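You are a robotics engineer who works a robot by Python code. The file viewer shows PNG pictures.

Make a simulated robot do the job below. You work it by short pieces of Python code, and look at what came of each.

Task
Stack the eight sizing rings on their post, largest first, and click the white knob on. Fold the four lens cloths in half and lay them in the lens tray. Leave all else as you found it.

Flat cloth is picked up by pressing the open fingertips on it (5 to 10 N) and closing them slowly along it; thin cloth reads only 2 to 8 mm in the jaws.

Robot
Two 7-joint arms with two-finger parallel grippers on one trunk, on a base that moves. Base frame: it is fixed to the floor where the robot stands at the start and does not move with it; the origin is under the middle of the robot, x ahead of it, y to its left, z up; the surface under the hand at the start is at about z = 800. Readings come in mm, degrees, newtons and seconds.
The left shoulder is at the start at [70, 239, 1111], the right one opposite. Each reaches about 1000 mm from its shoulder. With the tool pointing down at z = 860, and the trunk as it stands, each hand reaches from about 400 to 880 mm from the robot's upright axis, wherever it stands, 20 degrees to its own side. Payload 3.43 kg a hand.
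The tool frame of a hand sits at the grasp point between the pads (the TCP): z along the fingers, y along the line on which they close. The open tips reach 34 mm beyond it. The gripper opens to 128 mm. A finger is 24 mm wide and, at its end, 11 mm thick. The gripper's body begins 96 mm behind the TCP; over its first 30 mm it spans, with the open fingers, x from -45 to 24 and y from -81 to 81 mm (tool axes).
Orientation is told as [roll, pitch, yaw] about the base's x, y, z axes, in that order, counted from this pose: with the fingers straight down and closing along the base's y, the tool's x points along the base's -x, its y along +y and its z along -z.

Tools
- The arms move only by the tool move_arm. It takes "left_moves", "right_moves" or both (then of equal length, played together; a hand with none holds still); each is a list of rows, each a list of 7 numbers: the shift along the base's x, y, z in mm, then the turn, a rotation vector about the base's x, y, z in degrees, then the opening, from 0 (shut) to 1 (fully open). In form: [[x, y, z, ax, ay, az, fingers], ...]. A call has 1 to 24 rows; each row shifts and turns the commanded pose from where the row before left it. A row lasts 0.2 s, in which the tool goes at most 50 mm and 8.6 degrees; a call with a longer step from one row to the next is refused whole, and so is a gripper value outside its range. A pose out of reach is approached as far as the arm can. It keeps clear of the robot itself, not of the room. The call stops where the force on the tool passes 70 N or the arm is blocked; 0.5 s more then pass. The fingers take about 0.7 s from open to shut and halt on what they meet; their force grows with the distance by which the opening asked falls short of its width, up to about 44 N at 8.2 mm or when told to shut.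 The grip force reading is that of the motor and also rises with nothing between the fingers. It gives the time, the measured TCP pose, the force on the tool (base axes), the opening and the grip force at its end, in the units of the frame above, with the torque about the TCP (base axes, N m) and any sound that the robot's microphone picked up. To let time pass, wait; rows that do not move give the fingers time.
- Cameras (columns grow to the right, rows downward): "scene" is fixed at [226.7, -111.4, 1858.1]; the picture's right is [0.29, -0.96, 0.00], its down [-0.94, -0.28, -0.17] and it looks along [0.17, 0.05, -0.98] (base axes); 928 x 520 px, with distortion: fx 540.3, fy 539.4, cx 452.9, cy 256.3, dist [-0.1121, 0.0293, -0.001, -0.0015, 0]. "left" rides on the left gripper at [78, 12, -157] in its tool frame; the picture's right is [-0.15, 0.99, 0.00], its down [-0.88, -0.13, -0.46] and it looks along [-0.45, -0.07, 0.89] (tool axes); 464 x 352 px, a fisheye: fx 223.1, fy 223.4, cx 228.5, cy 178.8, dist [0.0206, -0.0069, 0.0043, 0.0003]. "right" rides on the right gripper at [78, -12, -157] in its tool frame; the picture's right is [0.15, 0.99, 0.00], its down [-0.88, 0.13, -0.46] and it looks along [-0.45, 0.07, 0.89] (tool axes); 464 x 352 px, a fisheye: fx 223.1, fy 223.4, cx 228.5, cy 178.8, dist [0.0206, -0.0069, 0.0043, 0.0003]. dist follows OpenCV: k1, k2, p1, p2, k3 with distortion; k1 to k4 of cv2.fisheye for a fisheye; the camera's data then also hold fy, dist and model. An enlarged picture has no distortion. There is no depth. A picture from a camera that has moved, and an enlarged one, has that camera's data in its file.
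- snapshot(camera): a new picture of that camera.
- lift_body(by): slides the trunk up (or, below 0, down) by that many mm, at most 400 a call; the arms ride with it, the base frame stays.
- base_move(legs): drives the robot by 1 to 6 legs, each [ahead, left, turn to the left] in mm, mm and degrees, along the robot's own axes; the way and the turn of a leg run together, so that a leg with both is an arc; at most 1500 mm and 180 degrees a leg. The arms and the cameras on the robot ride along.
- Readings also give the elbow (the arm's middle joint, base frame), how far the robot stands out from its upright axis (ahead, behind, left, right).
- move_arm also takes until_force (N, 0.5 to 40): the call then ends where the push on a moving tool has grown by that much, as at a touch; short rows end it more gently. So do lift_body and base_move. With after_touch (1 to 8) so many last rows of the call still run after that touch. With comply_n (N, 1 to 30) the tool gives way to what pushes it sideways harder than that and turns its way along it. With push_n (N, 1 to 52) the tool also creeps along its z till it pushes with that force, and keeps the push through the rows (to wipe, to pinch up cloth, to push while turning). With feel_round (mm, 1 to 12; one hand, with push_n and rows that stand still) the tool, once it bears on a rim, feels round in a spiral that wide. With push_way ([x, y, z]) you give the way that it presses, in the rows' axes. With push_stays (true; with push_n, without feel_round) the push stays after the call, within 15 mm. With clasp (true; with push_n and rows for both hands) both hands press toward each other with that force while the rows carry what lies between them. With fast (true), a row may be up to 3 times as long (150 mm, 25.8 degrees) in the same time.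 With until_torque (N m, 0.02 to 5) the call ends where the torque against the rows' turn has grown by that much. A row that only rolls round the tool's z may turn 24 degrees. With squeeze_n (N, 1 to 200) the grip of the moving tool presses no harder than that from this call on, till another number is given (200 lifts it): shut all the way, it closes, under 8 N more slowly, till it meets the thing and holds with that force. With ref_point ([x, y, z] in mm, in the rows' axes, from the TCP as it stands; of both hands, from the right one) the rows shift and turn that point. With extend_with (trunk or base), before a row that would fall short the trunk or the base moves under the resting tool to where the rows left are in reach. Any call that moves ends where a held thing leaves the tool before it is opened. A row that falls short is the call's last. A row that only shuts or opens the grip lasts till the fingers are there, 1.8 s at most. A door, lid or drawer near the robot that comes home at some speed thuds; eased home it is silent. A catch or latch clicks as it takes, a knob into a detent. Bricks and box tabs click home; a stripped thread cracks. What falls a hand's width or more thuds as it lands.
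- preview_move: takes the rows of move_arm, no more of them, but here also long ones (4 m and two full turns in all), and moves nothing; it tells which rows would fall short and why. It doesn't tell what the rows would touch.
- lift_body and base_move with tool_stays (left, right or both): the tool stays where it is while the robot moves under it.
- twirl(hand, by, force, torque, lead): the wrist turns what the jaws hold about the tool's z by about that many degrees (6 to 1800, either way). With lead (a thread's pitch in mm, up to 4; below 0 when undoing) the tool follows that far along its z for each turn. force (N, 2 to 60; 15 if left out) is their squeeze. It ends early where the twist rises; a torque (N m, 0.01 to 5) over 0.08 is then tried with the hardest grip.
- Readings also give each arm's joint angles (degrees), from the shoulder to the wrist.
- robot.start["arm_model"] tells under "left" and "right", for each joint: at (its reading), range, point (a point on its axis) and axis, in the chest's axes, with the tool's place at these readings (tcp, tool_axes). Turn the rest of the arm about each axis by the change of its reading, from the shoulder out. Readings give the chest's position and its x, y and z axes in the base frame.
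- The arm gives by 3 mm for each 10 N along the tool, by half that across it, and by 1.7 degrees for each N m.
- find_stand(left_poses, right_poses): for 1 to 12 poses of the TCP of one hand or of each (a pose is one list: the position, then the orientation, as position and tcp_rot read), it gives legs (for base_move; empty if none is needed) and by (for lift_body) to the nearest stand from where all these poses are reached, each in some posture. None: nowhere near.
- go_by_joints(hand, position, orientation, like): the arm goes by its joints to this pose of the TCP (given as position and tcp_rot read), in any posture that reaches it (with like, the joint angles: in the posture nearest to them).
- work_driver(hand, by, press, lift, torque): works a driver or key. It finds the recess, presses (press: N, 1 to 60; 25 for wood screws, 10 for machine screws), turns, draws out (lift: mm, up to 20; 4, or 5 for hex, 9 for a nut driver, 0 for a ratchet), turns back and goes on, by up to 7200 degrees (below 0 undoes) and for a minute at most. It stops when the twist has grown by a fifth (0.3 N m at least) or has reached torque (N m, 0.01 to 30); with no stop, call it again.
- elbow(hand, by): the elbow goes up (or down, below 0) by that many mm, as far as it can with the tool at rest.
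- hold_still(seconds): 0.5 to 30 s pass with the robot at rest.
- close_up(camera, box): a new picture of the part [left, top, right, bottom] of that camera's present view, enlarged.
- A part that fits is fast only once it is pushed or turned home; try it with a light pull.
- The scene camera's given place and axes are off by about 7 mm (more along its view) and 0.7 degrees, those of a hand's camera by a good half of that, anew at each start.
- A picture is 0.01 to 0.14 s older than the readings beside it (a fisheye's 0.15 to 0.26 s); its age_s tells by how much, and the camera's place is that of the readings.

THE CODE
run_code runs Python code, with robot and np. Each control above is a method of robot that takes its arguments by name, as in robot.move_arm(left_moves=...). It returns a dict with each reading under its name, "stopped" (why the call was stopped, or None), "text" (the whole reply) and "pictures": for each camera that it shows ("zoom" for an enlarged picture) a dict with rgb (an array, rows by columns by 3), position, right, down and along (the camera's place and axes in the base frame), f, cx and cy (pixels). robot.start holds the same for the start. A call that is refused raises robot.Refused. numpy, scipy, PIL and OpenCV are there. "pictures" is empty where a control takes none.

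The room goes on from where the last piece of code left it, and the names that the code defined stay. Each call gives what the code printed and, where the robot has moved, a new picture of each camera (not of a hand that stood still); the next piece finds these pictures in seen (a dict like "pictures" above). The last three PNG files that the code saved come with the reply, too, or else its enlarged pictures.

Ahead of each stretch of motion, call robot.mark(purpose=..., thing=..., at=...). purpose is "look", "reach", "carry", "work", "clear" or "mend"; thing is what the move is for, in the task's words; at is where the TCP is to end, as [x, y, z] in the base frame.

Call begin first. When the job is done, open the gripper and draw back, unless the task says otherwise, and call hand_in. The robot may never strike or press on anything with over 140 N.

Request:
begin()

```text
The code runs in /workdir/runs/start0.
time: 0.0
left_position: [560.3, 93.3, 1070.4]
left_tcp_rot: [0.1, 0.1, 0.1]
left_force: [0.0, 0.0, 0.0]
left_wrist_torque: [0.0, 0.0, 0.0]
left_gripper_width: 127.9
left_gripper_force: 0.0
left_joint angles: [112.1, 27.3, -90.0, 100.3, -68.8, 96.3, -105.7]
left_elbow: [437.0, 407.0, 1260.0]
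right_position: [414.3, -415.8, 1036.6]
right_tcp_rot: [0.0, 0.1, 0.1]
right_force: [0.0, 0.0, 0.0]
right_wrist_torque: [0.0, 0.0, 0.0]
right_gripper_width: 127.9
right_gripper_force: 0.1
right_joint angles: [-6.2, 126.3, 10.1, 125.5, 121.7, -71.7, 35.5]
right_elbow: [130.0, -581.0, 1364.0]
trunk travel left (down, up): [-591.0, 349.0]
robot x, y, heading: [-3.2, 1.1, 0.1]
stands out: [610.0, 300.0, 470.0, 670.0]
chest position: [3.7, -1.2, 1110.2]
chest axes: [[1.0, 0.0, -0.0033], [0.0, 1.0, 0.0011], [0.0033, -0.0011, 1.0]]
at 0 s; pictures: scene, right, left
```

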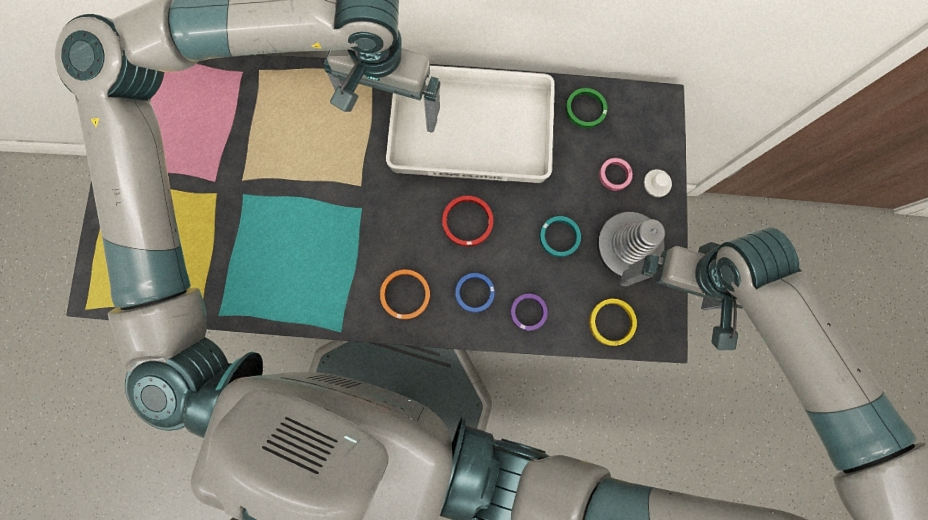

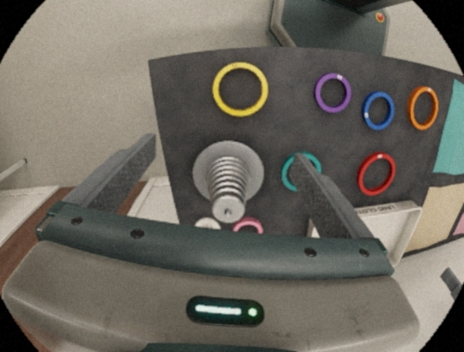

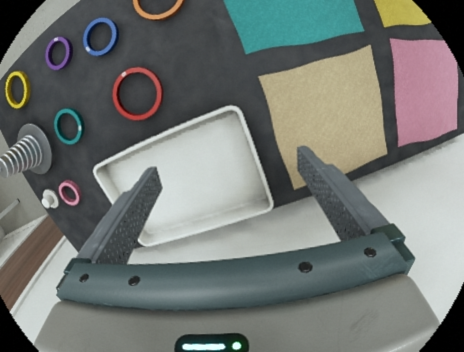

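```python
import json
print(robot.start.keys())
for k,p in robot.start['pictures'].items():
    print(k,{a:(b if a!='rgb' else b.shape) for a,b in p.items()})
print(robot.start['arm_model'])
z1=robot.close_up(camera='scene',box=[570,140,700,290])
print({a:(b if a!='rgb' else b.shape) for a,b in z1['pictures']['zoom'].items()})
z2=robot.close_up(camera='scene',box=[360,170,660,360])
z3=robot.close_up(camera='scene',box=[370,50,690,200])
```

```text
dict_keys(['stopped', 'text', 'time', 'left_position', 'left_tcp_rot', 'left_force', 'left_wrist_torque', 'left_gripper_width', 'left_gripper_force', 'left_joint angles', 'left_elbow', 'right_position', 'right_tcp_rot', 'right_force', 'right_wrist_torque', 'right_gripper_width', 'right_gripper_force', 'right_joint angles', 'right_elbow', 'trunk travel left (down, up)', 'robot x, y, heading', 'stands out', 'chest position', 'chest axes', 'pictures', 'arm_model'])
scene {'position': array([ 226.7, -111.4, 1858.1]), 'right': array([ 0.2871, -0.9579,  0.    ]), 'down': array([-0.9435, -0.2828, -0.1728]), 'along': array([ 0.1655,  0.0496, -0.985 ]), 'f': 540.3, 'cx': 452.9, 'cy': 256.3, 'fy': 539.4, 'dist': array([-0.1121,  0.0293, -0.001 , -0.0015,  0.    ]), 'model': 'radial', 'age_s': 0.099, 'rgb': (520, 928, 3)}
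right {'position': array([ 335.8, -427. , 1193. ]), 'right': array([-1.479e-01,  9.890e-01,  5.000e-04]), 'down': array([0.881 , 0.1316, 0.4545]), 'along': array([ 0.4494,  0.0677, -0.8907]), 'f': 223.1, 'cx': 228.5, 'cy': 178.8, 'fy': 223.4, 'dist': array([ 0.0206, -0.0069,  0.0043,  0.0003]), 'model': 'fisheye', 'age_s': 0.222, 'rgb': (352, 464, 3)}
left {'position': array([ 482.7,  105.2, 1227.1]), 'right': array([1.447e-01, 9.895e-01, 7.000e-04]), 'down': array([ 0.8813, -0.1292,  0.4545]), 'along': array([ 0.4499, -0.0652, -0.8907]), 'f': 223.1, 'cx': 228.5, 'cy': 178.8, 'fy': 223.4, 'dist': array([ 0.0206, -0.0069,  0.0043,  0.0003]), 'model': 'fisheye', 'age_s': 0.203, 'rgb': (352, 464, 3)}
{'left': {'at': [112.13, 27.3, -89.98, 100.34, -68.83, 96.29, -105.73], 'range': [[-66.0, 170.0], [-23.0, 147.0], [-147.0, 147.0], [2.0, 144.0], [-164.0, 164.0], [-115.0, 115.0], [-172.0, 172.0]], 'point': [[66.3, 164.5, 0.4], [66.3, 240.6, 0.3], [172.0, 299.6, 43.6], [432.3, 408.3, 150.4], [490.3, 314.8, 174.3], [552.0, 95.9, 200.0], [552.3, 95.8, 145.0]], 'axis': [[0.0, -1.0, 0.0011], [-0.3797, 0.001, 0.9251], [-0.8221, -0.459, -0.3369], [0.3798, -0.0012, -0.925], [-0.2698, 0.9564, -0.1121], [0.9623, 0.272, 0.0044], [-0.0049, 0.0012, 1.0]], 'slides': [False, False, False, False, False, False, False], 'tcp': [553.2, 95.6, -36.0], 'tool_axes': [[-1.0, -0.001, -0.0049], [-0.001, 1.0, -0.0012], [0.0049, -0.0012, -1.0]]}, 'right': {'at': [-6.22, 126.34, 10.14, 125.46, 121.69, -71.66, 35.54], 'range': [[-66.0, 170.0], [-23.0, 147.0], [-147.0, 147.0], [2.0, 144.0], [-164.0, 164.0], [-115.0, 115.0], [-172.0, 172.0]], 'point': [[66.3, -162.1, 0.8], [66.3, -238.3, 0.8], [74.3, -341.7, 76.7], [125.4, -579.7, 254.9], [229.2, -539.6, 237.7], [406.2, -413.3, 166.3], [406.4, -413.3, 111.3]],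 'axis': [[0.0, -1.0, 0.0011], [-0.9945, 0.0001, 0.1051], [0.0622, -0.8049, 0.5902], [-0.0918, 0.5842, 0.8064], [0.7733, 0.552, -0.3118], [0.582, -0.8132, 0.0039], [0.0048, -0.0014, -1.0]], 'slides': [False, False, False, False, False, False, False], 'tcp': [407.3, -413.6, -69.7], 'tool_axes': [[-1.0, -0.0009, -0.0048], [-0.0009, 1.0, -0.0014], [0.0048, -0.0014, -1.0]]}}
{'position': array([ 226.7, -111.4, 1858.1]), 'right': array([ 0.2871, -0.9579,  0.    ]), 'down': array([-0.9435, -0.2828, -0.1728]), 'along': array([ 0.1655,  0.0496, -0.985 ]), 'f': 1812.6, 'cx': -161.2, 'cy': 401.8, 'age_s': 0.099, 'rgb': (518, 928, 3)}
at 0 s; pictures: 002_zoom.png, 003_zoom.png, 004_zoom.png
```

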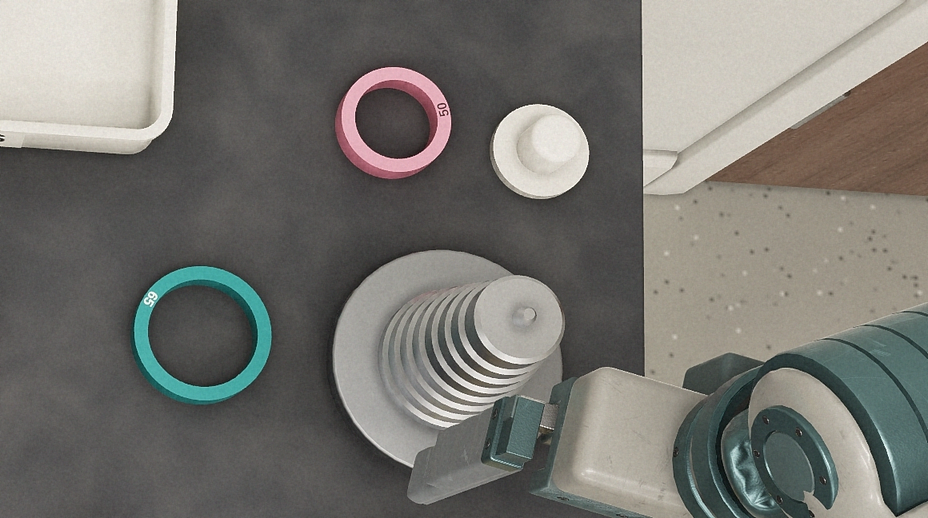

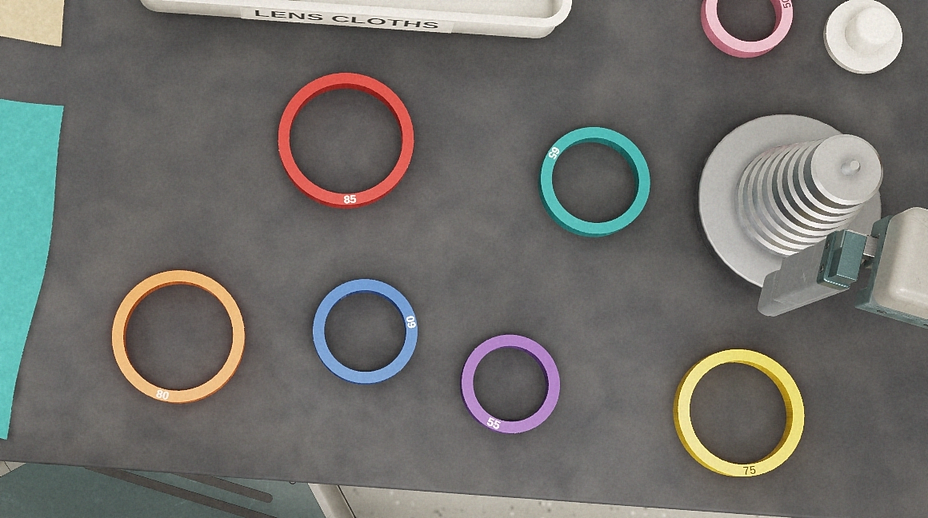

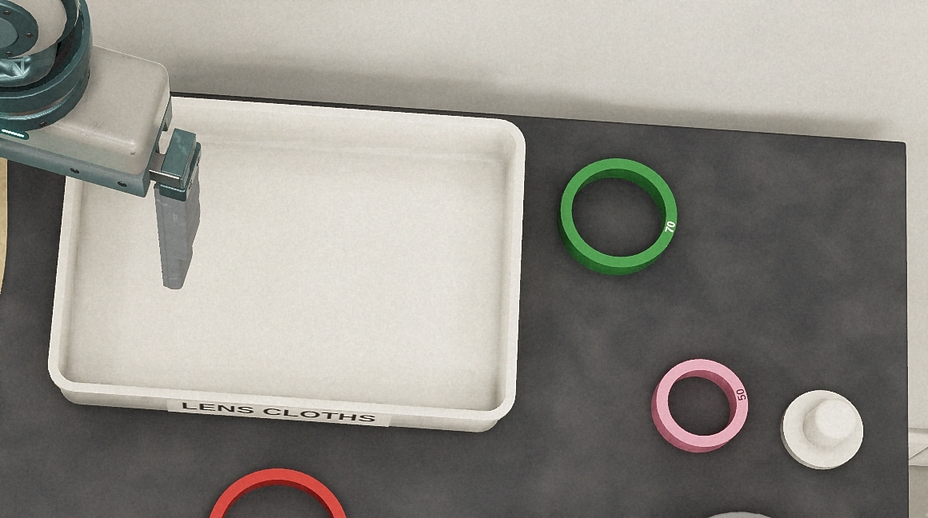

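```python
import cv2, numpy as np
from PIL import Image
from scipy.spatial.transform import Rotation as Rot
from scipy.optimize import least_squares
np.set_printoptions(precision=2,suppress=True,linewidth=160)
def camR(p):
    R=np.array([p['right'],p['down'],p['along']],float)
    u,s,vt=np.linalg.svd(R); return u@vt
def ray(p,uv):
    uv=np.array(uv,float).reshape(-1,1,2)
    K=np.array([[p['f'],0,p['cx']],[0,p.get('fy',p['f']),p['cy']],[0,0,1]])
    m=p.get('model')
    if m=='fisheye':
        n=cv2.fisheye.undistortPoints(uv,K,np.array(p['dist'],float).reshape(4,1))
    elif m=='radial':
        n=cv2.undistortPointsIter(uv,K,np.array(p['dist'],float),None,None,(3,100,1e-10))
    else:
        n=cv2.undistortPoints(uv,K,None)
    n=n.reshape(-1,2); d=np.c_[n,np.ones(len(n))]@camR(p)
    return d/np.linalg.norm(d,axis=1)[:,None]
def onz(p,uv,z):
    d=ray(p,uv); o=np.array(p['position'],float)
    t=(z-o[2])/d[:,2]; P=o+d*t[:,None]
    return P if len(P)>1 else P[0]
def proj(p,P):
    P=np.array(P,float).reshape(-1,3); c=(P-np.array(p['position']))@camR(p).T
    K=np.array([[p['f'],0,p['cx']],[0,p.get('fy',p['f']),p['cy']],[0,0,1]])
    m=p.get('model')
    if m=='fisheye':
        uv,_=cv2.fisheye.projectPoints(c.reshape(-1,1,3),np.zeros(3),np.zeros(3),K,np.array(p['dist'],float).reshape(4,1))
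    else:
        uv,_=cv2.projectPoints(c,np.zeros(3),np.zeros(3),K,np.array(p['dist'],float) if m=='radial' else None)
    uv=uv.reshape(-1,2); return uv if len(uv)>1 else uv[0]
def tri(obs):
    A=np.zeros((3,3)); b=np.zeros(3)
    for p,uv in obs:
        d=ray(p,uv)[0]; M=np.eye(3)-np.outer(d,d); A+=M; b+=M@np.array(p['position'])
    X=np.linalg.solve(A,b)
    return X,[np.linalg.norm(np.cross(X-p['position'],ray(p,uv)[0])) for p,uv in obs]
def zoom(cam,box):
    return robot.close_up(camera=cam,box=[int(b) for b in box])['pictures']['zoom']
def save(p,name,s=1):
    im=p['rgb'] if isinstance(p,dict) else p
    if s!=1: im=cv2.resize(im,None,fx=s,fy=s,interpolation=cv2.INTER_CUBIC)
    Image.fromarray(im).save(name)
S0=robot.start['pictures']
Z1,Z2,Z3=[z['pictures']['zoom'] for z in (z1,z2,z3)]
Zp=zoom('scene',[590,195,690,285])
Zr=zoom('right',[170,130,290,240])
Zl=zoom('left',[0,110,110,220])
```

```text
at 0 s; pictures: 005_zoom.png, 006_zoom.png, 007_zoom.png
```

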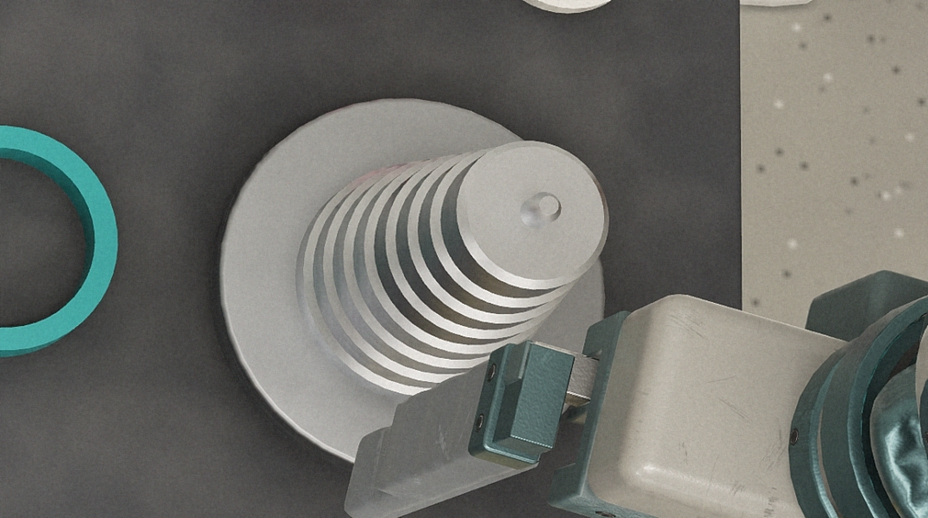

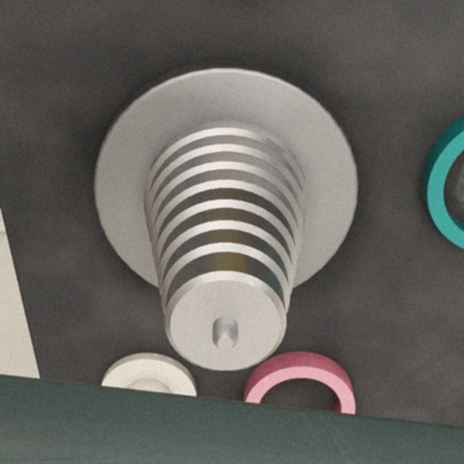

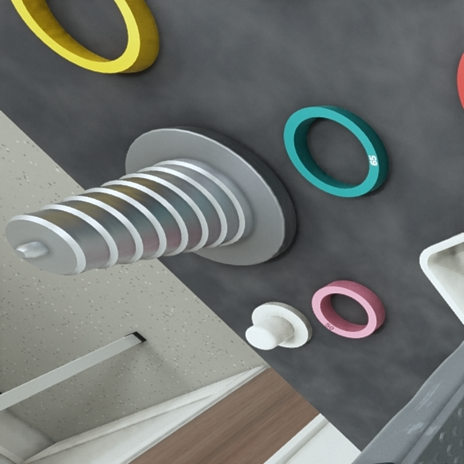

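```python
Zl1=zoom('left',[0,130,80,215]); save(Zl1,'a.png',2)
Zl2=zoom('left',[30,170,90,220]); save(Zl2,'b.png',2)
Zk=zoom('scene',[630,160,690,205]); save(Zk,'c.png',1)
print('pin top',tri([(Zp,(549,206)),(Zr,(226,339)),(Zl,(21,250))]))
print('pin base',tri([(Zp,(534,213)),(Zr,(226,324)),(Zl,(41,248))]))
print('base',tri([(Zp,(412,283)),(Zr,(227,184)),(Zl,(204,196))]))
print('knob top',tri([(Z1,(554,138)),(Zl,(259,337))]))
ringpx={85:(Z2,(346,139)),80:(Z2,(178,336)),75:(Z2,(740,412)),70:(Z3,(619,212)),65:(Z2,(596,180)),60:(Z2,(365,330)),55:(Z2,(511,384)),50:(Z3,(701,403))}
for k,(p,uv) in ringpx.items(): print(k,onz(p,uv,815))
print('65',tri([(Z2,(596,180)),(Zl,(331,151)),(S0['right'],(302,172))]))
print('85',tri([(Z2,(346,139)),(S0['left'],(137,93)),(S0['right'],(378,174))]))
print('55',tri([(Z2,(511,384)),(S0['left'],(57,53)),(S0['right'],(333,93))]))
```

```text
pin top (array([ 527.09, -398.2 ,  940.54]), [np.float64(3.3538471728789743), np.float64(7.240917636368781), np.float64(7.320414073904571)])
pin base (array([ 527.79, -397.94,  930.89]), [np.float64(3.9375178272365567), np.float64(7.959425865611133), np.float64(9.019335596298035)])
base (array([ 524.14, -398.04,  815.86]), [np.float64(5.855336093119352), np.float64(10.082899730309377), np.float64(7.502054499467202)])
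knob top (array([ 670.8 , -414.72,  845.21]), [np.float64(4.581013981639807), np.float64(4.581013981640048)])
85 [479.8  -66.46 815.  ]
80 [303.75   8.91 815.  ]
75 [ 367.58 -395.15  815.  ]
70 [ 788.36 -237.02  815.  ]
65 [ 503.02 -252.54  815.  ]
60 [ 346.95 -119.98  815.  ]
55 [ 339.65 -231.96  815.  ]
50 [ 662.99 -329.44  815.  ]
65 (array([ 501.55, -256.64,  812.73]), [np.float64(4.316647652178393), np.float64(7.9873510390246505), np.float64(9.049448335752622)])
85 (array([478.59, -68.52, 808.94]), [np.float64(3.469275307138925), np.float64(7.874676589038968), np.float64(9.758390961003998)])
55 (array([ 338.61, -237.41,  811.21]), [np.float64(5.2063390004359755), np.float64(6.829274389746681), np.float64(7.414205987851053)])
at 0 s; pictures: a.png, b.png, c.png
```

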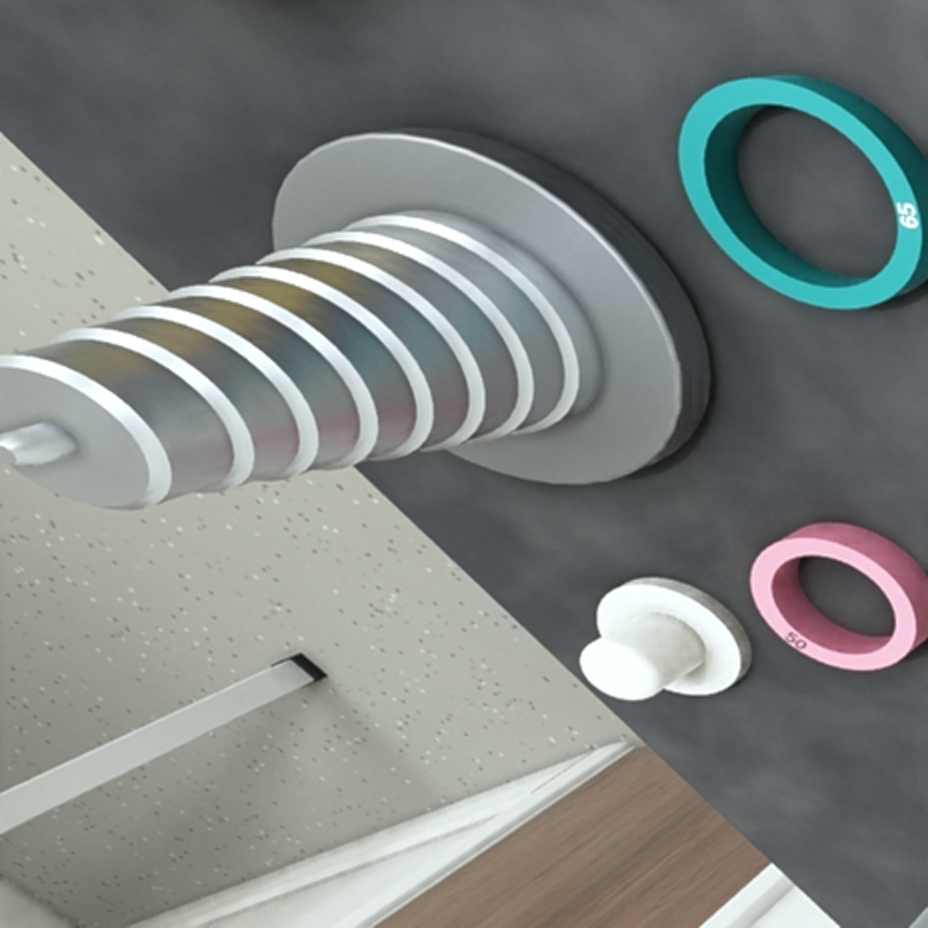

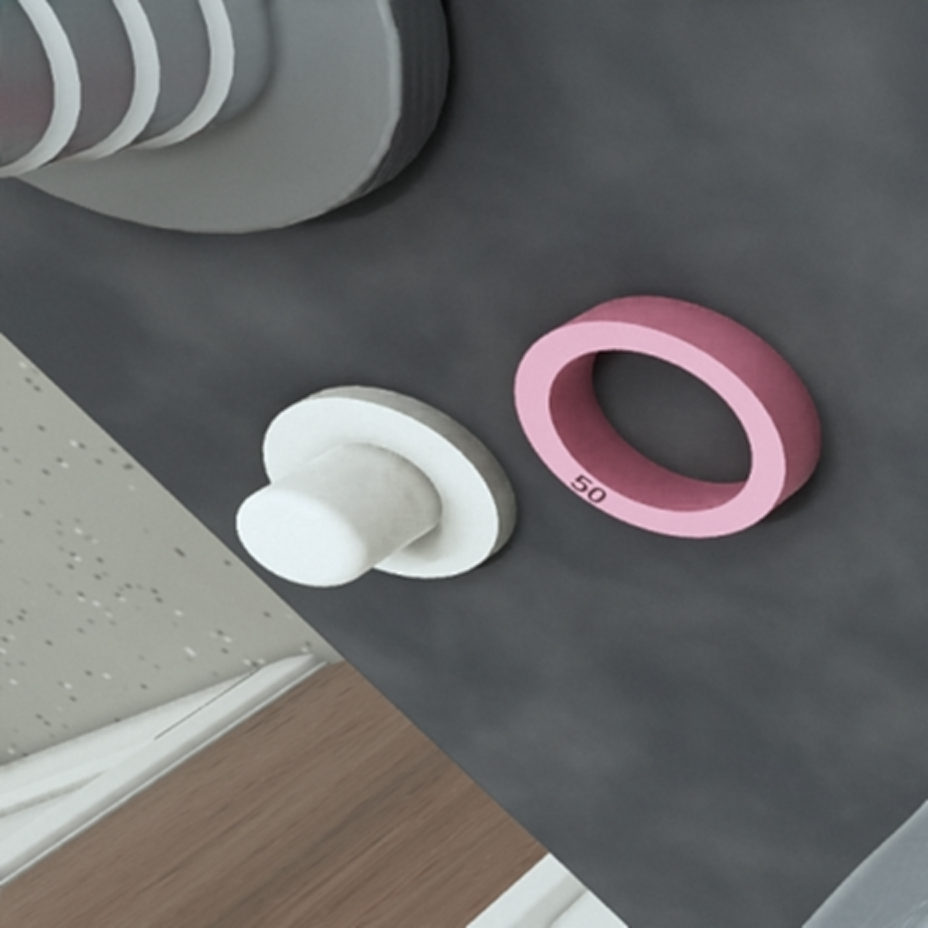

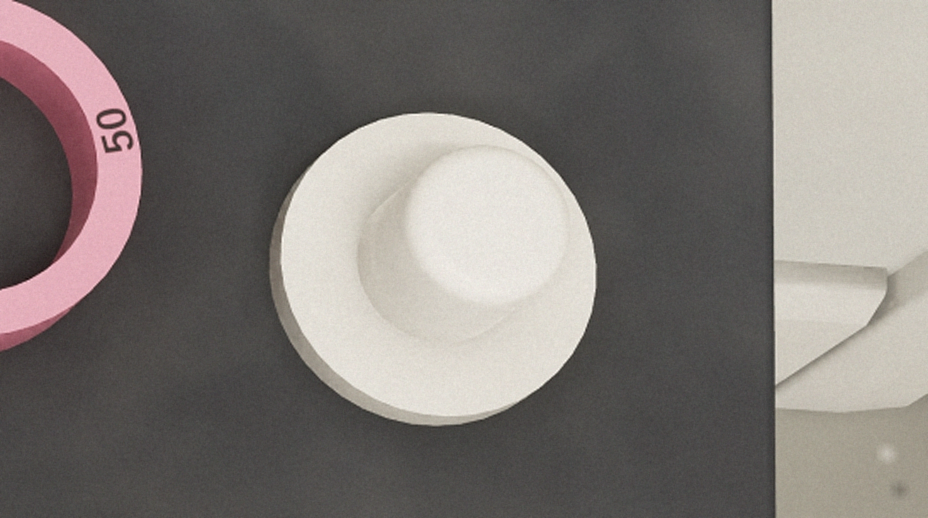

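```python
Zc1=zoom('scene',[60,50,400,345])
Zc2=zoom('left',[220,0,464,200]); save(Zc2,'b.png',2)
save(Zc1,'a.png',1.5)
s=S0['scene']
for n,pts in dict(teal=[(244,194),(362,208),(342,332),(220,314)],tan=[(259,70),(372,75),(361,186),(243,179)],pink=[(242,71),(217,182)],yellow=[(217,193),(86,308)],table=[(684,85),(687,362),(67,316)]).items():
    print(n,onz(s,pts,800))
print('tray rim',onz(Z3,[(525,118),(514,422),(48,390)],835))
print('tray bot',onz(Z3,[(500,432),(62,402)],800))
```

```text
teal [[405.87 392.19 800.  ]
 [446.95 146.89 800.  ]
 [198.26 106.07 800.  ]
 [159.21 352.36 800.  ]]
tan [[678.01 463.7  800.  ]
 [733.34 221.31 800.  ]
 [490.51 163.67 800.  ]
 [435.62 405.96 800.  ]]
pink [[665.81 499.63 800.  ]
 [414.05 457.41 800.  ]]
yellow [[391.79 448.55 800.  ]
 [ 84.58 631.33 800.  ]]
table [[ 912.54 -432.14  800.  ]
 [ 333.8  -561.98  800.  ]
 [  56.5   665.53  800.  ]]
tray rim [[ 828.99 -150.95  835.  ]
 [ 603.3  -202.57  835.  ]
 [ 531.59  118.62  835.  ]]
tray bot [[ 605.94 -197.89  800.  ]
 [ 536.25  113.89  800.  ]]
at 0 s; pictures: b.png, a.png
```

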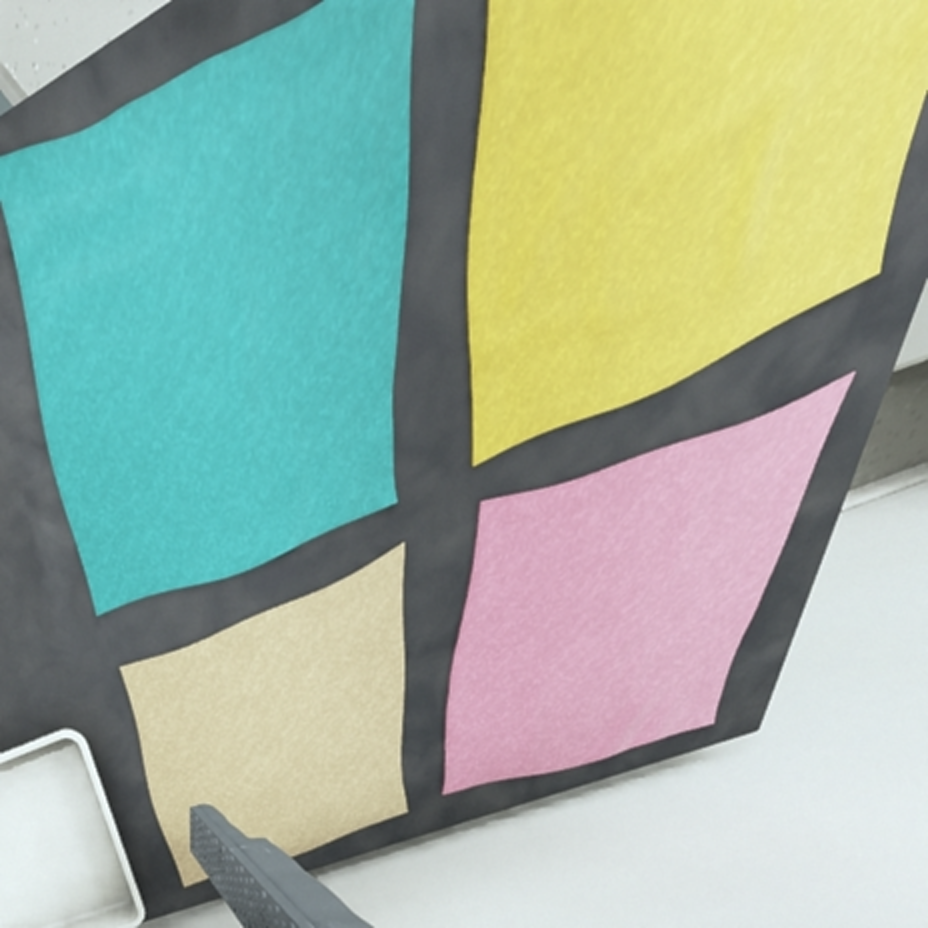

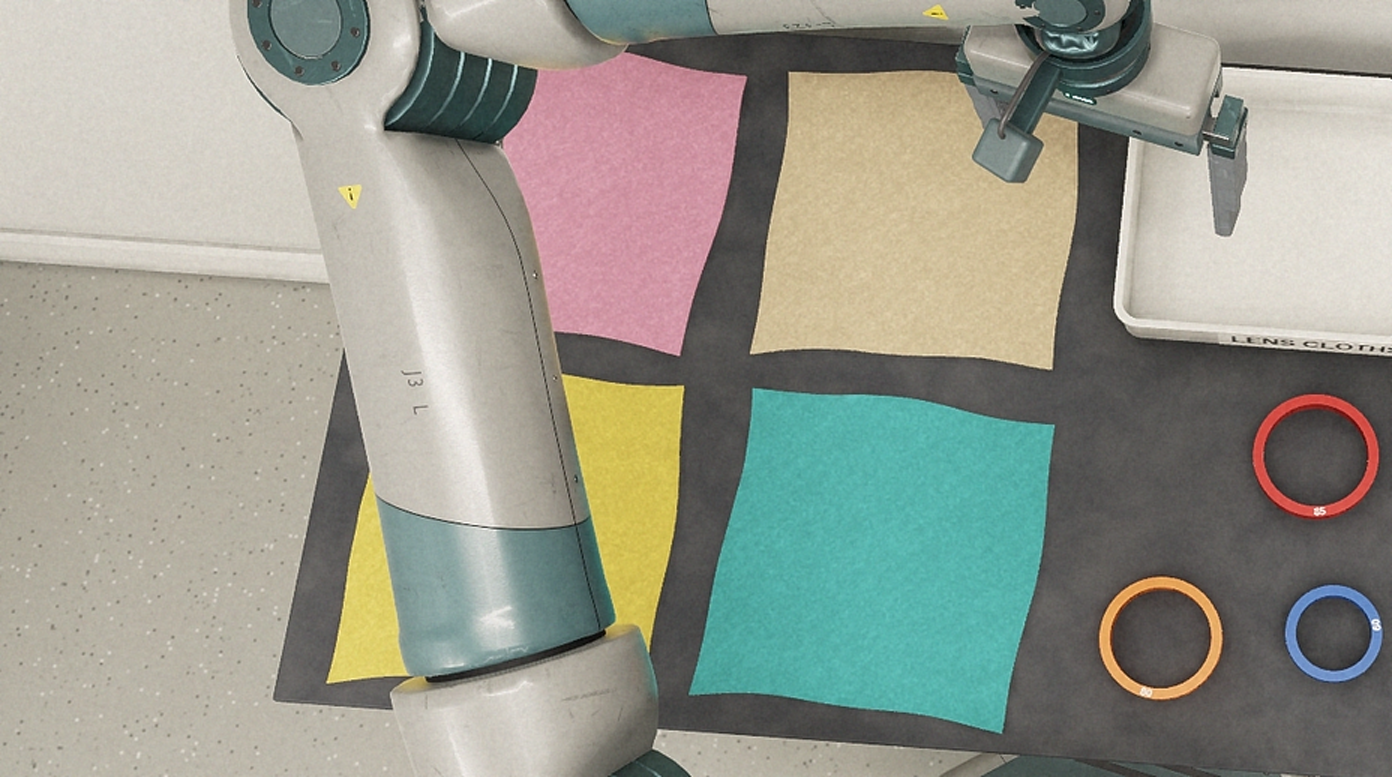

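```python
ring0={85:(478.6,-68.5),80:(303,6),75:(367,-398),70:(787,-240),65:(501.5,-256.6),60:(346,-124),55:(338.6,-237),50:(662,-333)}
def zoom_at(cam,pic,P,rad,minhalf=30):
    c=np.array(P,float); th=np.linspace(0,2*np.pi,16,endpoint=False)
    uv=proj(pic,c+np.c_[rad*np.cos(th),rad*np.sin(th),0*th])
    lo=uv.min(0); hi=uv.max(0); m=(lo+hi)/2; H,W=pic['rgb'].shape[:2]
    if not(0<m[0]<W and 0<m[1]<H): return None
    h=np.maximum((hi-lo)/2,minhalf)
    return zoom(cam,[max(0,m[0]-h[0]),max(0,m[1]-h[1]),min(W,m[0]+h[0]),min(H,m[1]+h[1])])
RZ={}
for k,(x,y) in ring0.items():
    for cam in ('scene','right','left'):
        z=zoom_at(cam,S0[cam],(x,y,810),k/2+25,minhalf=30)
        if z is not None: RZ[k,cam]=z
tiles=[]
for cam in ('scene','right','left'):
    row=[]
    for k in ring0:
        if (k,cam) in RZ:
            im=RZ[k,cam]['rgb']; h,w=im.shape[:2]; im=im[:,(w-h)//2:(w+h)//2]; row.append(cv2.resize(im,(200,200)))
        else: row.append(np.zeros((200,200,3),np.uint8))
    tiles.append(np.hstack(row))
save(np.vstack(tiles),'a.png')
for k,(x,y) in ring0.items():
    r=robot.find_stand(right_poses=[[x,y,838,0,0,0]]); print(k,r['text'])
```

```text
85 legs: []
by: 0.0
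80 legs: []
by: 0.0
75 legs: []
by: 0.0
70 legs: [[150.0, 0.0, 0.0]]
by: 0.0
65 legs: []
by: 0.0
60 legs: []
by: 100.0
55 legs: [[-75.0, 0.0, 0.0]]
by: 0.0
50 legs: []
by: 0.0
at 0 s; pictures: scene, a.png
```

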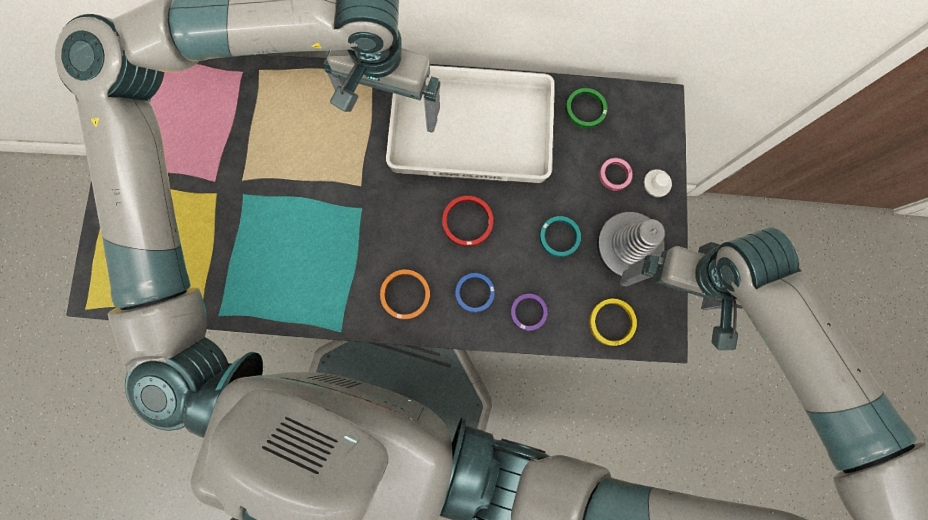

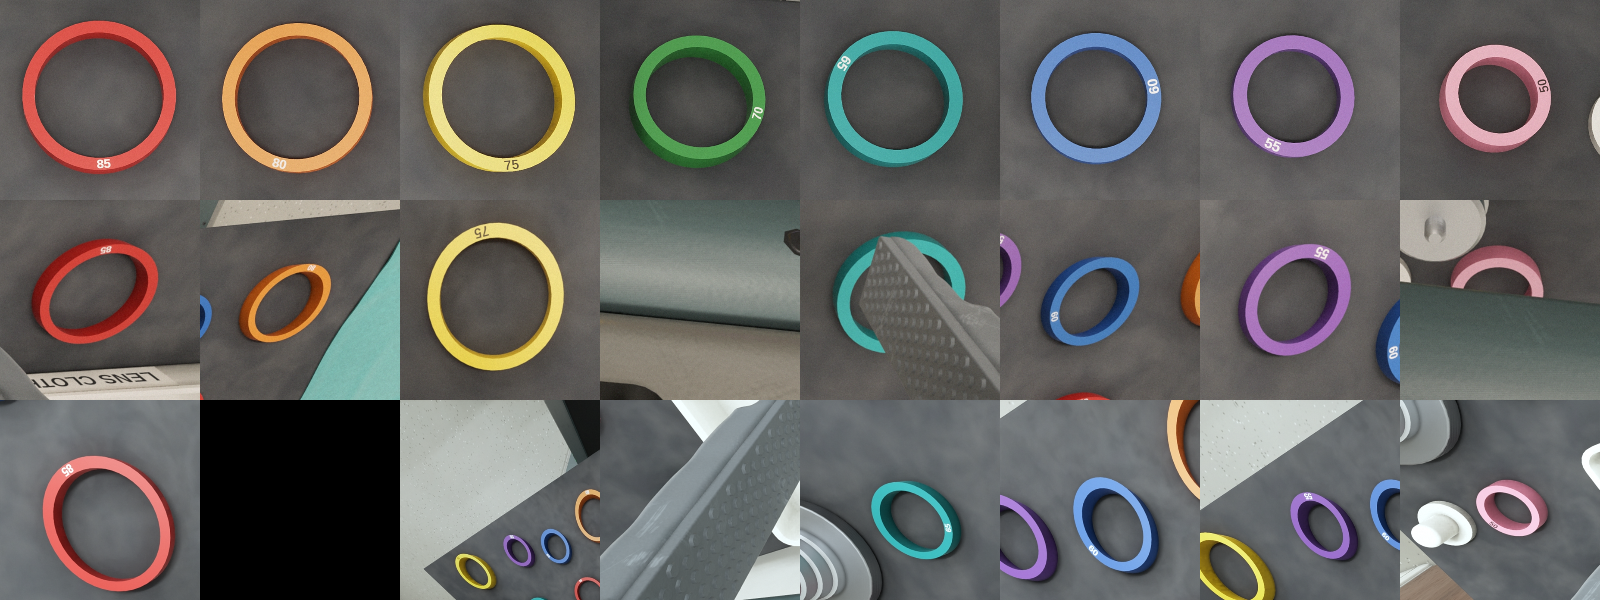

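```python
from scipy.ndimage import map_coordinates, gaussian_filter
HUE={85:0,80:15,75:26,70:60,65:89,60:108,55:139,50:172}
def ring_mask(p,k):
    im=cv2.GaussianBlur(p['rgb'],(0,0),1.2)
    hsv=cv2.cvtColor(im,cv2.COLOR_RGB2HSV).astype(float)
    f=im.astype(float); chroma=f.max(2)-f.min(2)
    dh=np.abs((hsv[...,0]-HUE[k]+90)%180-90)
    return ((dh<(14 if k not in(80,75) else 9))&(chroma>(24 if k in (50,55) else 28))&(hsv[...,1]>45)).astype(np.uint8)
def ring_edges(p,k,c):
    m=ring_mask(p,k); m=cv2.morphologyEx(m,cv2.MORPH_CLOSE,np.ones((3,3),np.uint8))
    cs,h=cv2.findContours(m,cv2.RETR_CCOMP,cv2.CHAIN_APPROX_NONE)
    uv=proj(p,c); best=None
    for i,cc in enumerate(cs):
        if h[0][i][3]<0 and cv2.contourArea(cc)>500:
            d=np.linalg.norm(cc[:,0].mean(0)-uv)
            if best is None or d<best[0]: best=(d,i)
    if best is None: return None
    i=best[1]; holes=[cc for j,cc in enumerate(cs) if h[0][j][3]==i]
    if not holes: return None
    hole=max(holes,key=cv2.contourArea)
    if cv2.contourArea(hole)<200: return None
    o=cs[i][:,0].astype(float); n=hole[:,0].astype(float)
    return o[::max(1,len(o)//80)],n[::max(1,len(n)//80)]
def tag(z,cam,parent):
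    z['cam']=cam; z['PR']=camR(parent); return z
CAL={'scene':np.zeros(6),'left':np.zeros(6),'right':np.zeros(6)}
def corr(p,cal=None):
    # returns the corrected origin, and the matrix applied to row rays
    c=(cal or CAL)[p['cam']]; PR=p['PR']
    M=Rot.from_rotvec(np.radians(c[:3])@PR).as_matrix()
    return np.array(p['position'])+c[3:]@PR, M.T
def cp(p,cal=None):
    o,M=corr(p,cal); q=dict(p); R=camR(p)@M
    q['position']=o; q['right'],q['down'],q['along']=R; return q
def sil(o,d,cx,cy,z0,z1):
    a=o[:2]+d[:,:2]*((z0-o[2])/d[:,2])[:,None]-[cx,cy]
    b=o[:2]+d[:,:2]*((z1-o[2])/d[:,2])[:,None]-[cx,cy]
    e=b-a; t=np.clip(-(a*e).sum(1)/((e*e).sum(1)+1e-9),0,1)
    return np.linalg.norm(a+e*t[:,None],axis=1),np.maximum(np.linalg.norm(a,axis=1),np.linalg.norm(b,axis=1))
OBS=[]
for (k,cam),z in RZ.items():
    tag(z,cam,S0[cam])
    if (k,cam) in [(70,'right'),(65,'right'),(50,'right'),(70,'left'),(75,'left')]: continue
    e=ring_edges(z,k,(*ring0[k],810))
    if e is None: print('none',k,cam); continue
    OBS.append((k,z,ray(z,e[0]),ray(z,e[1])))
KS=list(ring0)
def unpack(x):
    cal={'scene':x[0:6],'left':x[6:12],'right':x[12:18]}
    return cal,{k:x[18+2*i:20+2*i] for i,k in enumerate(KS)},x[34:]
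def res(x,pr=False):
    cal,pos,(zt,h,do,di)=unpack(x); out=[]
    for k,z,ro,ri in OBS:
        o,M=corr(z,cal)
        a=sil(o,ro@M,*pos[k],zt,zt+h)[0]-(k/2+do); b=sil(o,ri@M,*pos[k],zt,zt+h)[1]-(k/2+di)
        if pr: print(k,z['cam'],'%.2f %.2f %.2f %.2f'%(a.mean(),a.std(),b.mean(),b.std()))
        out+= [a/0.3*0.25,b/0.3*0.25]
    out+=[cal['scene'][:3]/0.45,cal['scene'][3:]/np.array([4,4,7]),cal['left'][:3]/0.3,cal['left'][3:]/2.5,cal['right'][:3]/0.3,cal['right'][3:]/2.5,[(zt-800)/5]]
    return np.concatenate(out)
x0=np.r_[np.zeros(18),np.array([ring0[k] for k in KS]).ravel(),800,14,8,0]
sol=least_squares(res,x0,loss='soft_l1'); res(sol.x,True)
cal,pos,g=unpack(sol.x); print(cal,pos,g)
print(np.sqrt(np.diag(np.linalg.inv(sol.jac.T@sol.jac))))
```

```text
none 50 left
85 scene 0.13 0.09 -0.13 0.10
85 right 0.40 0.23 -0.27 0.21
85 left 0.07 0.14 -0.08 0.10
80 scene 0.24 0.09 -0.22 0.11
80 right 0.82 0.36 -0.70 0.25
75 scene 0.16 0.09 -0.36 0.10
75 right 0.25 0.13 -0.40 0.18
70 scene -0.63 0.99 0.42 0.47
65 scene -0.17 0.17 0.23 0.28
65 left -0.03 0.30 0.06 0.23
60 scene -0.09 0.12 0.14 0.12
60 right -0.19 0.30 0.20 0.29
60 left -0.07 0.24 0.01 0.20
55 scene -0.24 0.16 0.33 0.31
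55 right -0.34 0.30 0.55 0.71
55 left -0.42 0.41 0.46 0.38
50 scene -0.02 0.08 -0.03 0.09
{'scene': array([ 0.25,  0.17, -0.12,  0.58,  2.64, -1.86]), 'left': array([ 0.34,  0.32,  0.12, -2.06, -2.2 ,  0.36]), 'right': array([-0.55, -0.12,  0.42,  1.86,  7.29,  1.09])} {85: array([483.02, -69.21]), 80: array([306.54,   5.51]), 75: array([ 370.62, -399.01]), 70: array([ 791.76, -239.82]), 65: array([ 505.91, -255.24]), 60: array([ 349.  , -123.48]), 55: array([ 342.67, -234.98]), 50: array([ 666.65, -332.93])} [804.2   14.03   8.04  -0.28]
[0.14 0.14 0.24 2.84 3.47 3.01 0.1  0.15 0.21 2.54 3.1  1.91 0.08 0.12 0.22 2.5  3.56 1.95 2.97 2.36 3.   2.35 3.33 2.53 3.48 2.98 3.12 2.44 2.99 2.29 3.09
 2.33 3.39 2.78 2.65 0.18 0.15 0.13]
at 0 s; pictures: none, as the robot has not moved
```

```python
CAL=cal; POS=dict(pos)
R0=np.diag([-1.,1,-1])
def Rof(rpy): return Rot.from_euler('xyz',rpy,degrees=True).as_matrix()@R0
def rpyof(R): return Rot.from_matrix(R@R0.T).as_euler('xyz',degrees=True)
LAST=robot.start
def pose(h,r=None):
    r=r or LAST; return np.array(r[h+'_position'],float),Rof(r[h+'_tcp_rot'])
def prev(h,wps):
    p,R=pose(h); rows=[]
    for q,rpy in wps:
        R2=Rof(rpy); rows.append([*(np.array(q)-p),*np.degrees(Rot.from_matrix(R2@R.T).as_rotvec()),1]); p,R=np.array(q,float),R2
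    return robot.preview_move(**{h+'_moves':[[float(v) for v in r] for r in rows]})
for k in (85,80,70,60,55):
    for yaw in (-45,0,45,90):
        r=prev('right',[((*POS[k],1000),(0,0,yaw)),((*POS[k],840),(0,0,yaw))])
        print(k,yaw,r['text'].replace('\n',' | '))
print(r.keys())
```

```text
85 -45 right hand would fall short: row 1, 2 (row 1: joint 1, 2 at its end (1 is at the shoulder); short by 46.0 mm and 6.0 degrees; another posture of the arm reaches the last pose; with extend_with the robot looks for a place from which the rows are in reach)
85 0 right hand would fall short: row 1, 2 (row 1: joint 1, 2 at its end (1 is at the shoulder); short by 46.0 mm and 0.0 degrees; another posture of the arm reaches the last pose; with extend_with the robot looks for a place from which the rows are in reach)
85 45 right hand would fall short: row 1, 2 (row 1: joint 1, 2 at its end (1 is at the shoulder); short by 46.0 mm and 6.0 degrees; another posture of the arm reaches the last pose; with extend_with the robot looks for a place from which the rows are in reach)
85 90 right hand would fall short: row 1, 2 (row 1: joint 1, 2 at its end (1 is at the shoulder); short by 47.0 mm and 12.0 degrees; another posture of the arm reaches the last pose; with extend_with the robot looks for a place from which the rows are in reach)
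80 -45 right hand would fall short: row 1, 2 (row 1: joint 2, 4 at its end (1 is at the shoulder); short by 129.0 mm and 13.0 degrees; another posture of the arm reaches the last pose; with extend_with the robot looks for a place from which the rows are in reach)
80 0 right hand would fall short: row 1, 2 (row 1: joint 2, 4 at its end (1 is at the shoulder); short by 129.0 mm and 0.0 degrees; another posture of the arm reaches the last pose; with extend_with the robot looks for a place from which the rows are in reach)
80 45 right hand would fall short: row 1, 2 (row 1: joint 1, 2, 4 at its end (1 is at the shoulder); short by 128.0 mm and 13.0 degrees; another posture of the arm reaches the last pose; with extend_with the robot looks for a place from which the rows are in reach)
80 90 right hand would fall short: row 1, 2 (row 1: joint 2, 4 at its end (1 is at the shoulder); short by 128.0 mm and 27.0 degrees; another posture of the arm reaches the last pose; with extend_with the robot looks for a place from which the rows are in reach)
70 -45 right hand would fall short: row 1, 2 (row 1: joint 1, 2 at its end (1 is at the shoulder); short by 90.0 mm and 10.0 degrees; another posture of the arm reaches the last pose; with extend_with the robot looks for a place from which the rows are in reach)
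70 0 right hand would fall short: row 1, 2 (row 1: joint 1, 2 at its end (1 is at the shoulder); short by 90.0 mm and 0.0 degrees; another posture of the arm reaches the last pose; with extend_with the robot looks for a place from which the rows are in reach)
70 45 right hand would fall short: row 1, 2 (row 1: joint 1, 2 at its end (1 is at the shoulder); short by 90.0 mm and 10.0 degrees; another posture of the arm reaches the last pose; with extend_with the robot looks for a place from which the rows are in reach)
70 90 right hand would fall short: row 1, 2 (row 1: joint 1, 2 at its end (1 is at the shoulder); short by 89.0 mm and 19.0 degrees; another posture of the arm reaches the last pose; with extend_with the robot looks for a place from which the rows are in reach)
60 -45 right hand would fall short: row 2 (row 2: joint 1, 2, 4 at its end (1 is at the shoulder); short by 111.0 mm and 0.0 degrees; the last pose is in reach with the trunk moved by 50.0 mm; with extend_with the robot looks for a place from which the rows are in reach)
60 0 right hand would fall short: row 2 (row 2: joint 1, 2, 4 at its end (1 is at the shoulder); short by 111.0 mm and 0.0 degrees; the last pose is in reach with the trunk moved by 50.0 mm; with extend_with the robot looks for a place from which the rows are in reach)
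60 45 right hand would fall short: row 2 (row 2: joint 1, 2, 4 at its end (1 is at the shoulder); short by 111.0 mm and 0.0 degrees; the last pose is in reach with the trunk moved by 50.0 mm; with extend_with the robot looks for a place from which the rows are in reach)
60 90 right hand would fall short: row 2 (row 2: joint 1, 2, 4 at its end (1 is at the shoulder); short by 111.0 mm and 0.0 degrees; the last pose is in reach with the trunk moved by 50.0 mm; with extend_with the robot looks for a place from which the rows are in reach)
55 -45 right hand would fall short: row 1, 2 (row 1: joint 4 at its end (1 is at the shoulder); short by 23.0 mm and 5.0 degrees; the last pose is in reach with the trunk moved by 150.0 mm; with extend_with the robot looks for a place from which the rows are in reach)
55 0 right hand would fall short: row 1, 2 (row 1: joint 4 at its end (1 is at the shoulder); short by 25.0 mm and 0.0 degrees; the last pose is in reach with the trunk moved by 150.0 mm; with extend_with the robot looks for a place from which the rows are in reach)
55 45 right hand would fall short: row 1, 2 (row 1: joint 4 at its end (1 is at the shoulder); short by 23.0 mm and 5.0 degrees; the last pose is in reach with the trunk moved by 150.0 mm; with extend_with the robot looks for a place from which the rows are in reach)
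55 90 right hand would fall short: row 1, 2 (row 1: joint 4 at its end (1 is at the shoulder); short by 25.0 mm and 11.0 degrees; the last pose is in reach with the trunk moved by 150.0 mm; with extend_with the robot looks for a place from which the rows are in reach)
dict_keys(['stopped', 'text', 'right hand would fall short', 'pictures'])
at 0 s; pictures: scene
```

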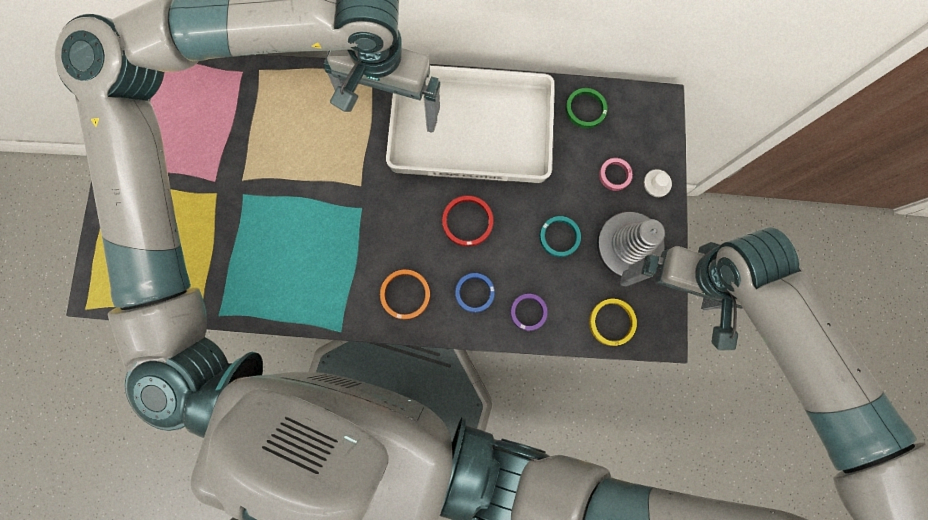

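```python
AM=robot.start['arm_model']
def chest(r=None):
    r=r or LAST; return np.array(r['chest position'],float),np.array(r['chest axes'],float).T
def rotm(a,t):
    K=np.array([[0,-a[2],a[1]],[a[2],0,-a[0]],[-a[1],a[0],0]]); return np.eye(3)+np.sin(t)*K+(1-np.cos(t))*K@K
ARM={h:dict(at=np.array(AM[h]['at']),pt=np.array(AM[h]['point']),ax=np.array(AM[h]['axis'])/np.linalg.norm(AM[h]['axis'],axis=1)[:,None],rng=np.array(AM[h]['range']),tcp=np.array(AM[h]['tcp']),R=np.array(AM[h]['tool_axes']).T) for h in AM}
def fk(h,q,ch):
    A=ARM[h]; R=ch[1].copy(); t=ch[0].copy(); pts=[]; axs=[]
    for i in range(7):
        pts.append(R@A['pt'][i]+t); axs.append(R@A['ax'][i])
        M=rotm(A['ax'][i],np.radians(q[i]-A['at'][i]))
        t=t+R@(A['pt'][i]-M@A['pt'][i]); R=R@M
    return R@A['tcp']+t,R@A['R'],np.array(pts),np.array(axs)
def ik(h,p,R,q0,ch,it=80,cent=0.15):
    A=ARM[h]; q=np.array(q0,float); lo,hi=A['rng'].T; mid=(lo+hi)/2; half=(hi-lo)/2
    for n in range(it):
        t,Rt,pts,axs=fk(h,q,ch)
        e=np.r_[(p-t)/300,Rot.from_matrix(R@Rt.T).as_rotvec()]
        J=np.vstack([np.cross(axs,t-pts).T/300,axs.T])
        Ji=J.T@np.linalg.inv(J@J.T+1e-3*np.eye(6))
        u=(q-mid)/half; g=-cent*u**5 if n<it-10 else 0*u
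        dq=Ji@e+(np.eye(7)-np.linalg.pinv(J)@J)@g
        dq=np.degrees(dq); m=np.abs(dq).max()
        if m>15: dq*=15/m
        q=np.clip(q+dq,lo+2,hi-2)
    t,Rt,pts,axs=fk(h,q,ch)
    return q,np.linalg.norm(t-p)+np.degrees(np.linalg.norm(Rot.from_matrix(R@Rt.T).as_rotvec())),pts
ch=chest()
print(fk('right',LAST['right_joint angles'],ch)[0])
rng=np.random.default_rng(0)
def branches(h,p,rpy,ch,n=25):
    out=[]
    for i in range(n):
        q0=rng.uniform(*ARM[h]['rng'].T); q,e,pts=ik(h,np.array(p,float),Rof(rpy),q0,ch)
        if e<1 and not any(np.abs(q-o[0]).max()<30 for o in out): out.append((q,pts[3]))
    return out
for p in [(*POS[85],840),(*POS[80],840),(*POS[70],840),(528,-398,1000)]:
    print(np.array(p))
    for q,el in branches('right',p,(0,0,0),ch): print('   ',q.round(),el.round())
```

```text
[ 410.29 -414.77 1038.39]
[483.02 -69.21 840.  ]
    [  94.   27. -100.  120.  -91.   81.  -87.] [ 467. -403. 1130.]
[306.54   5.51 840.  ]
    [  96.    7. -103.  139.   85.  -78.  131.] [ 497. -263. 1151.]
    [  95.    8. -102.  139.  -95.   79.  -49.] [ 498. -265. 1145.]
[ 791.76 -239.82  840.  ]
    [  90.   22.  -96.   50.  -86.   85. -152.] [ 480. -368. 1104.]
    [  69.   12.  -31.   50.   35. -111.   16.] [ 474. -309.  982.]
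    [ 87.  22. -90.  50.  89. -88.  28.] [ 479. -369. 1091.]
    [  71.  -15.   41.   50.  -46. -107.  -20.] [ 475. -151.  997.]
[ 528 -398 1000]
    [ 112.   64.  -98.  109.  -77.   97. -135.] [ 271. -612. 1185.]
    [ -37.  126.   36.  109.  -65.   76. -142.] [ 250. -577. 1307.]
    [-36. 126.  34. 109. 116. -74.  37.] [ 249. -573. 1313.]
    [110.  64. -96. 109. 102. -98.  45.] [ 272. -612. 1180.]
at 0 s; pictures: none, as the robot has not moved
```

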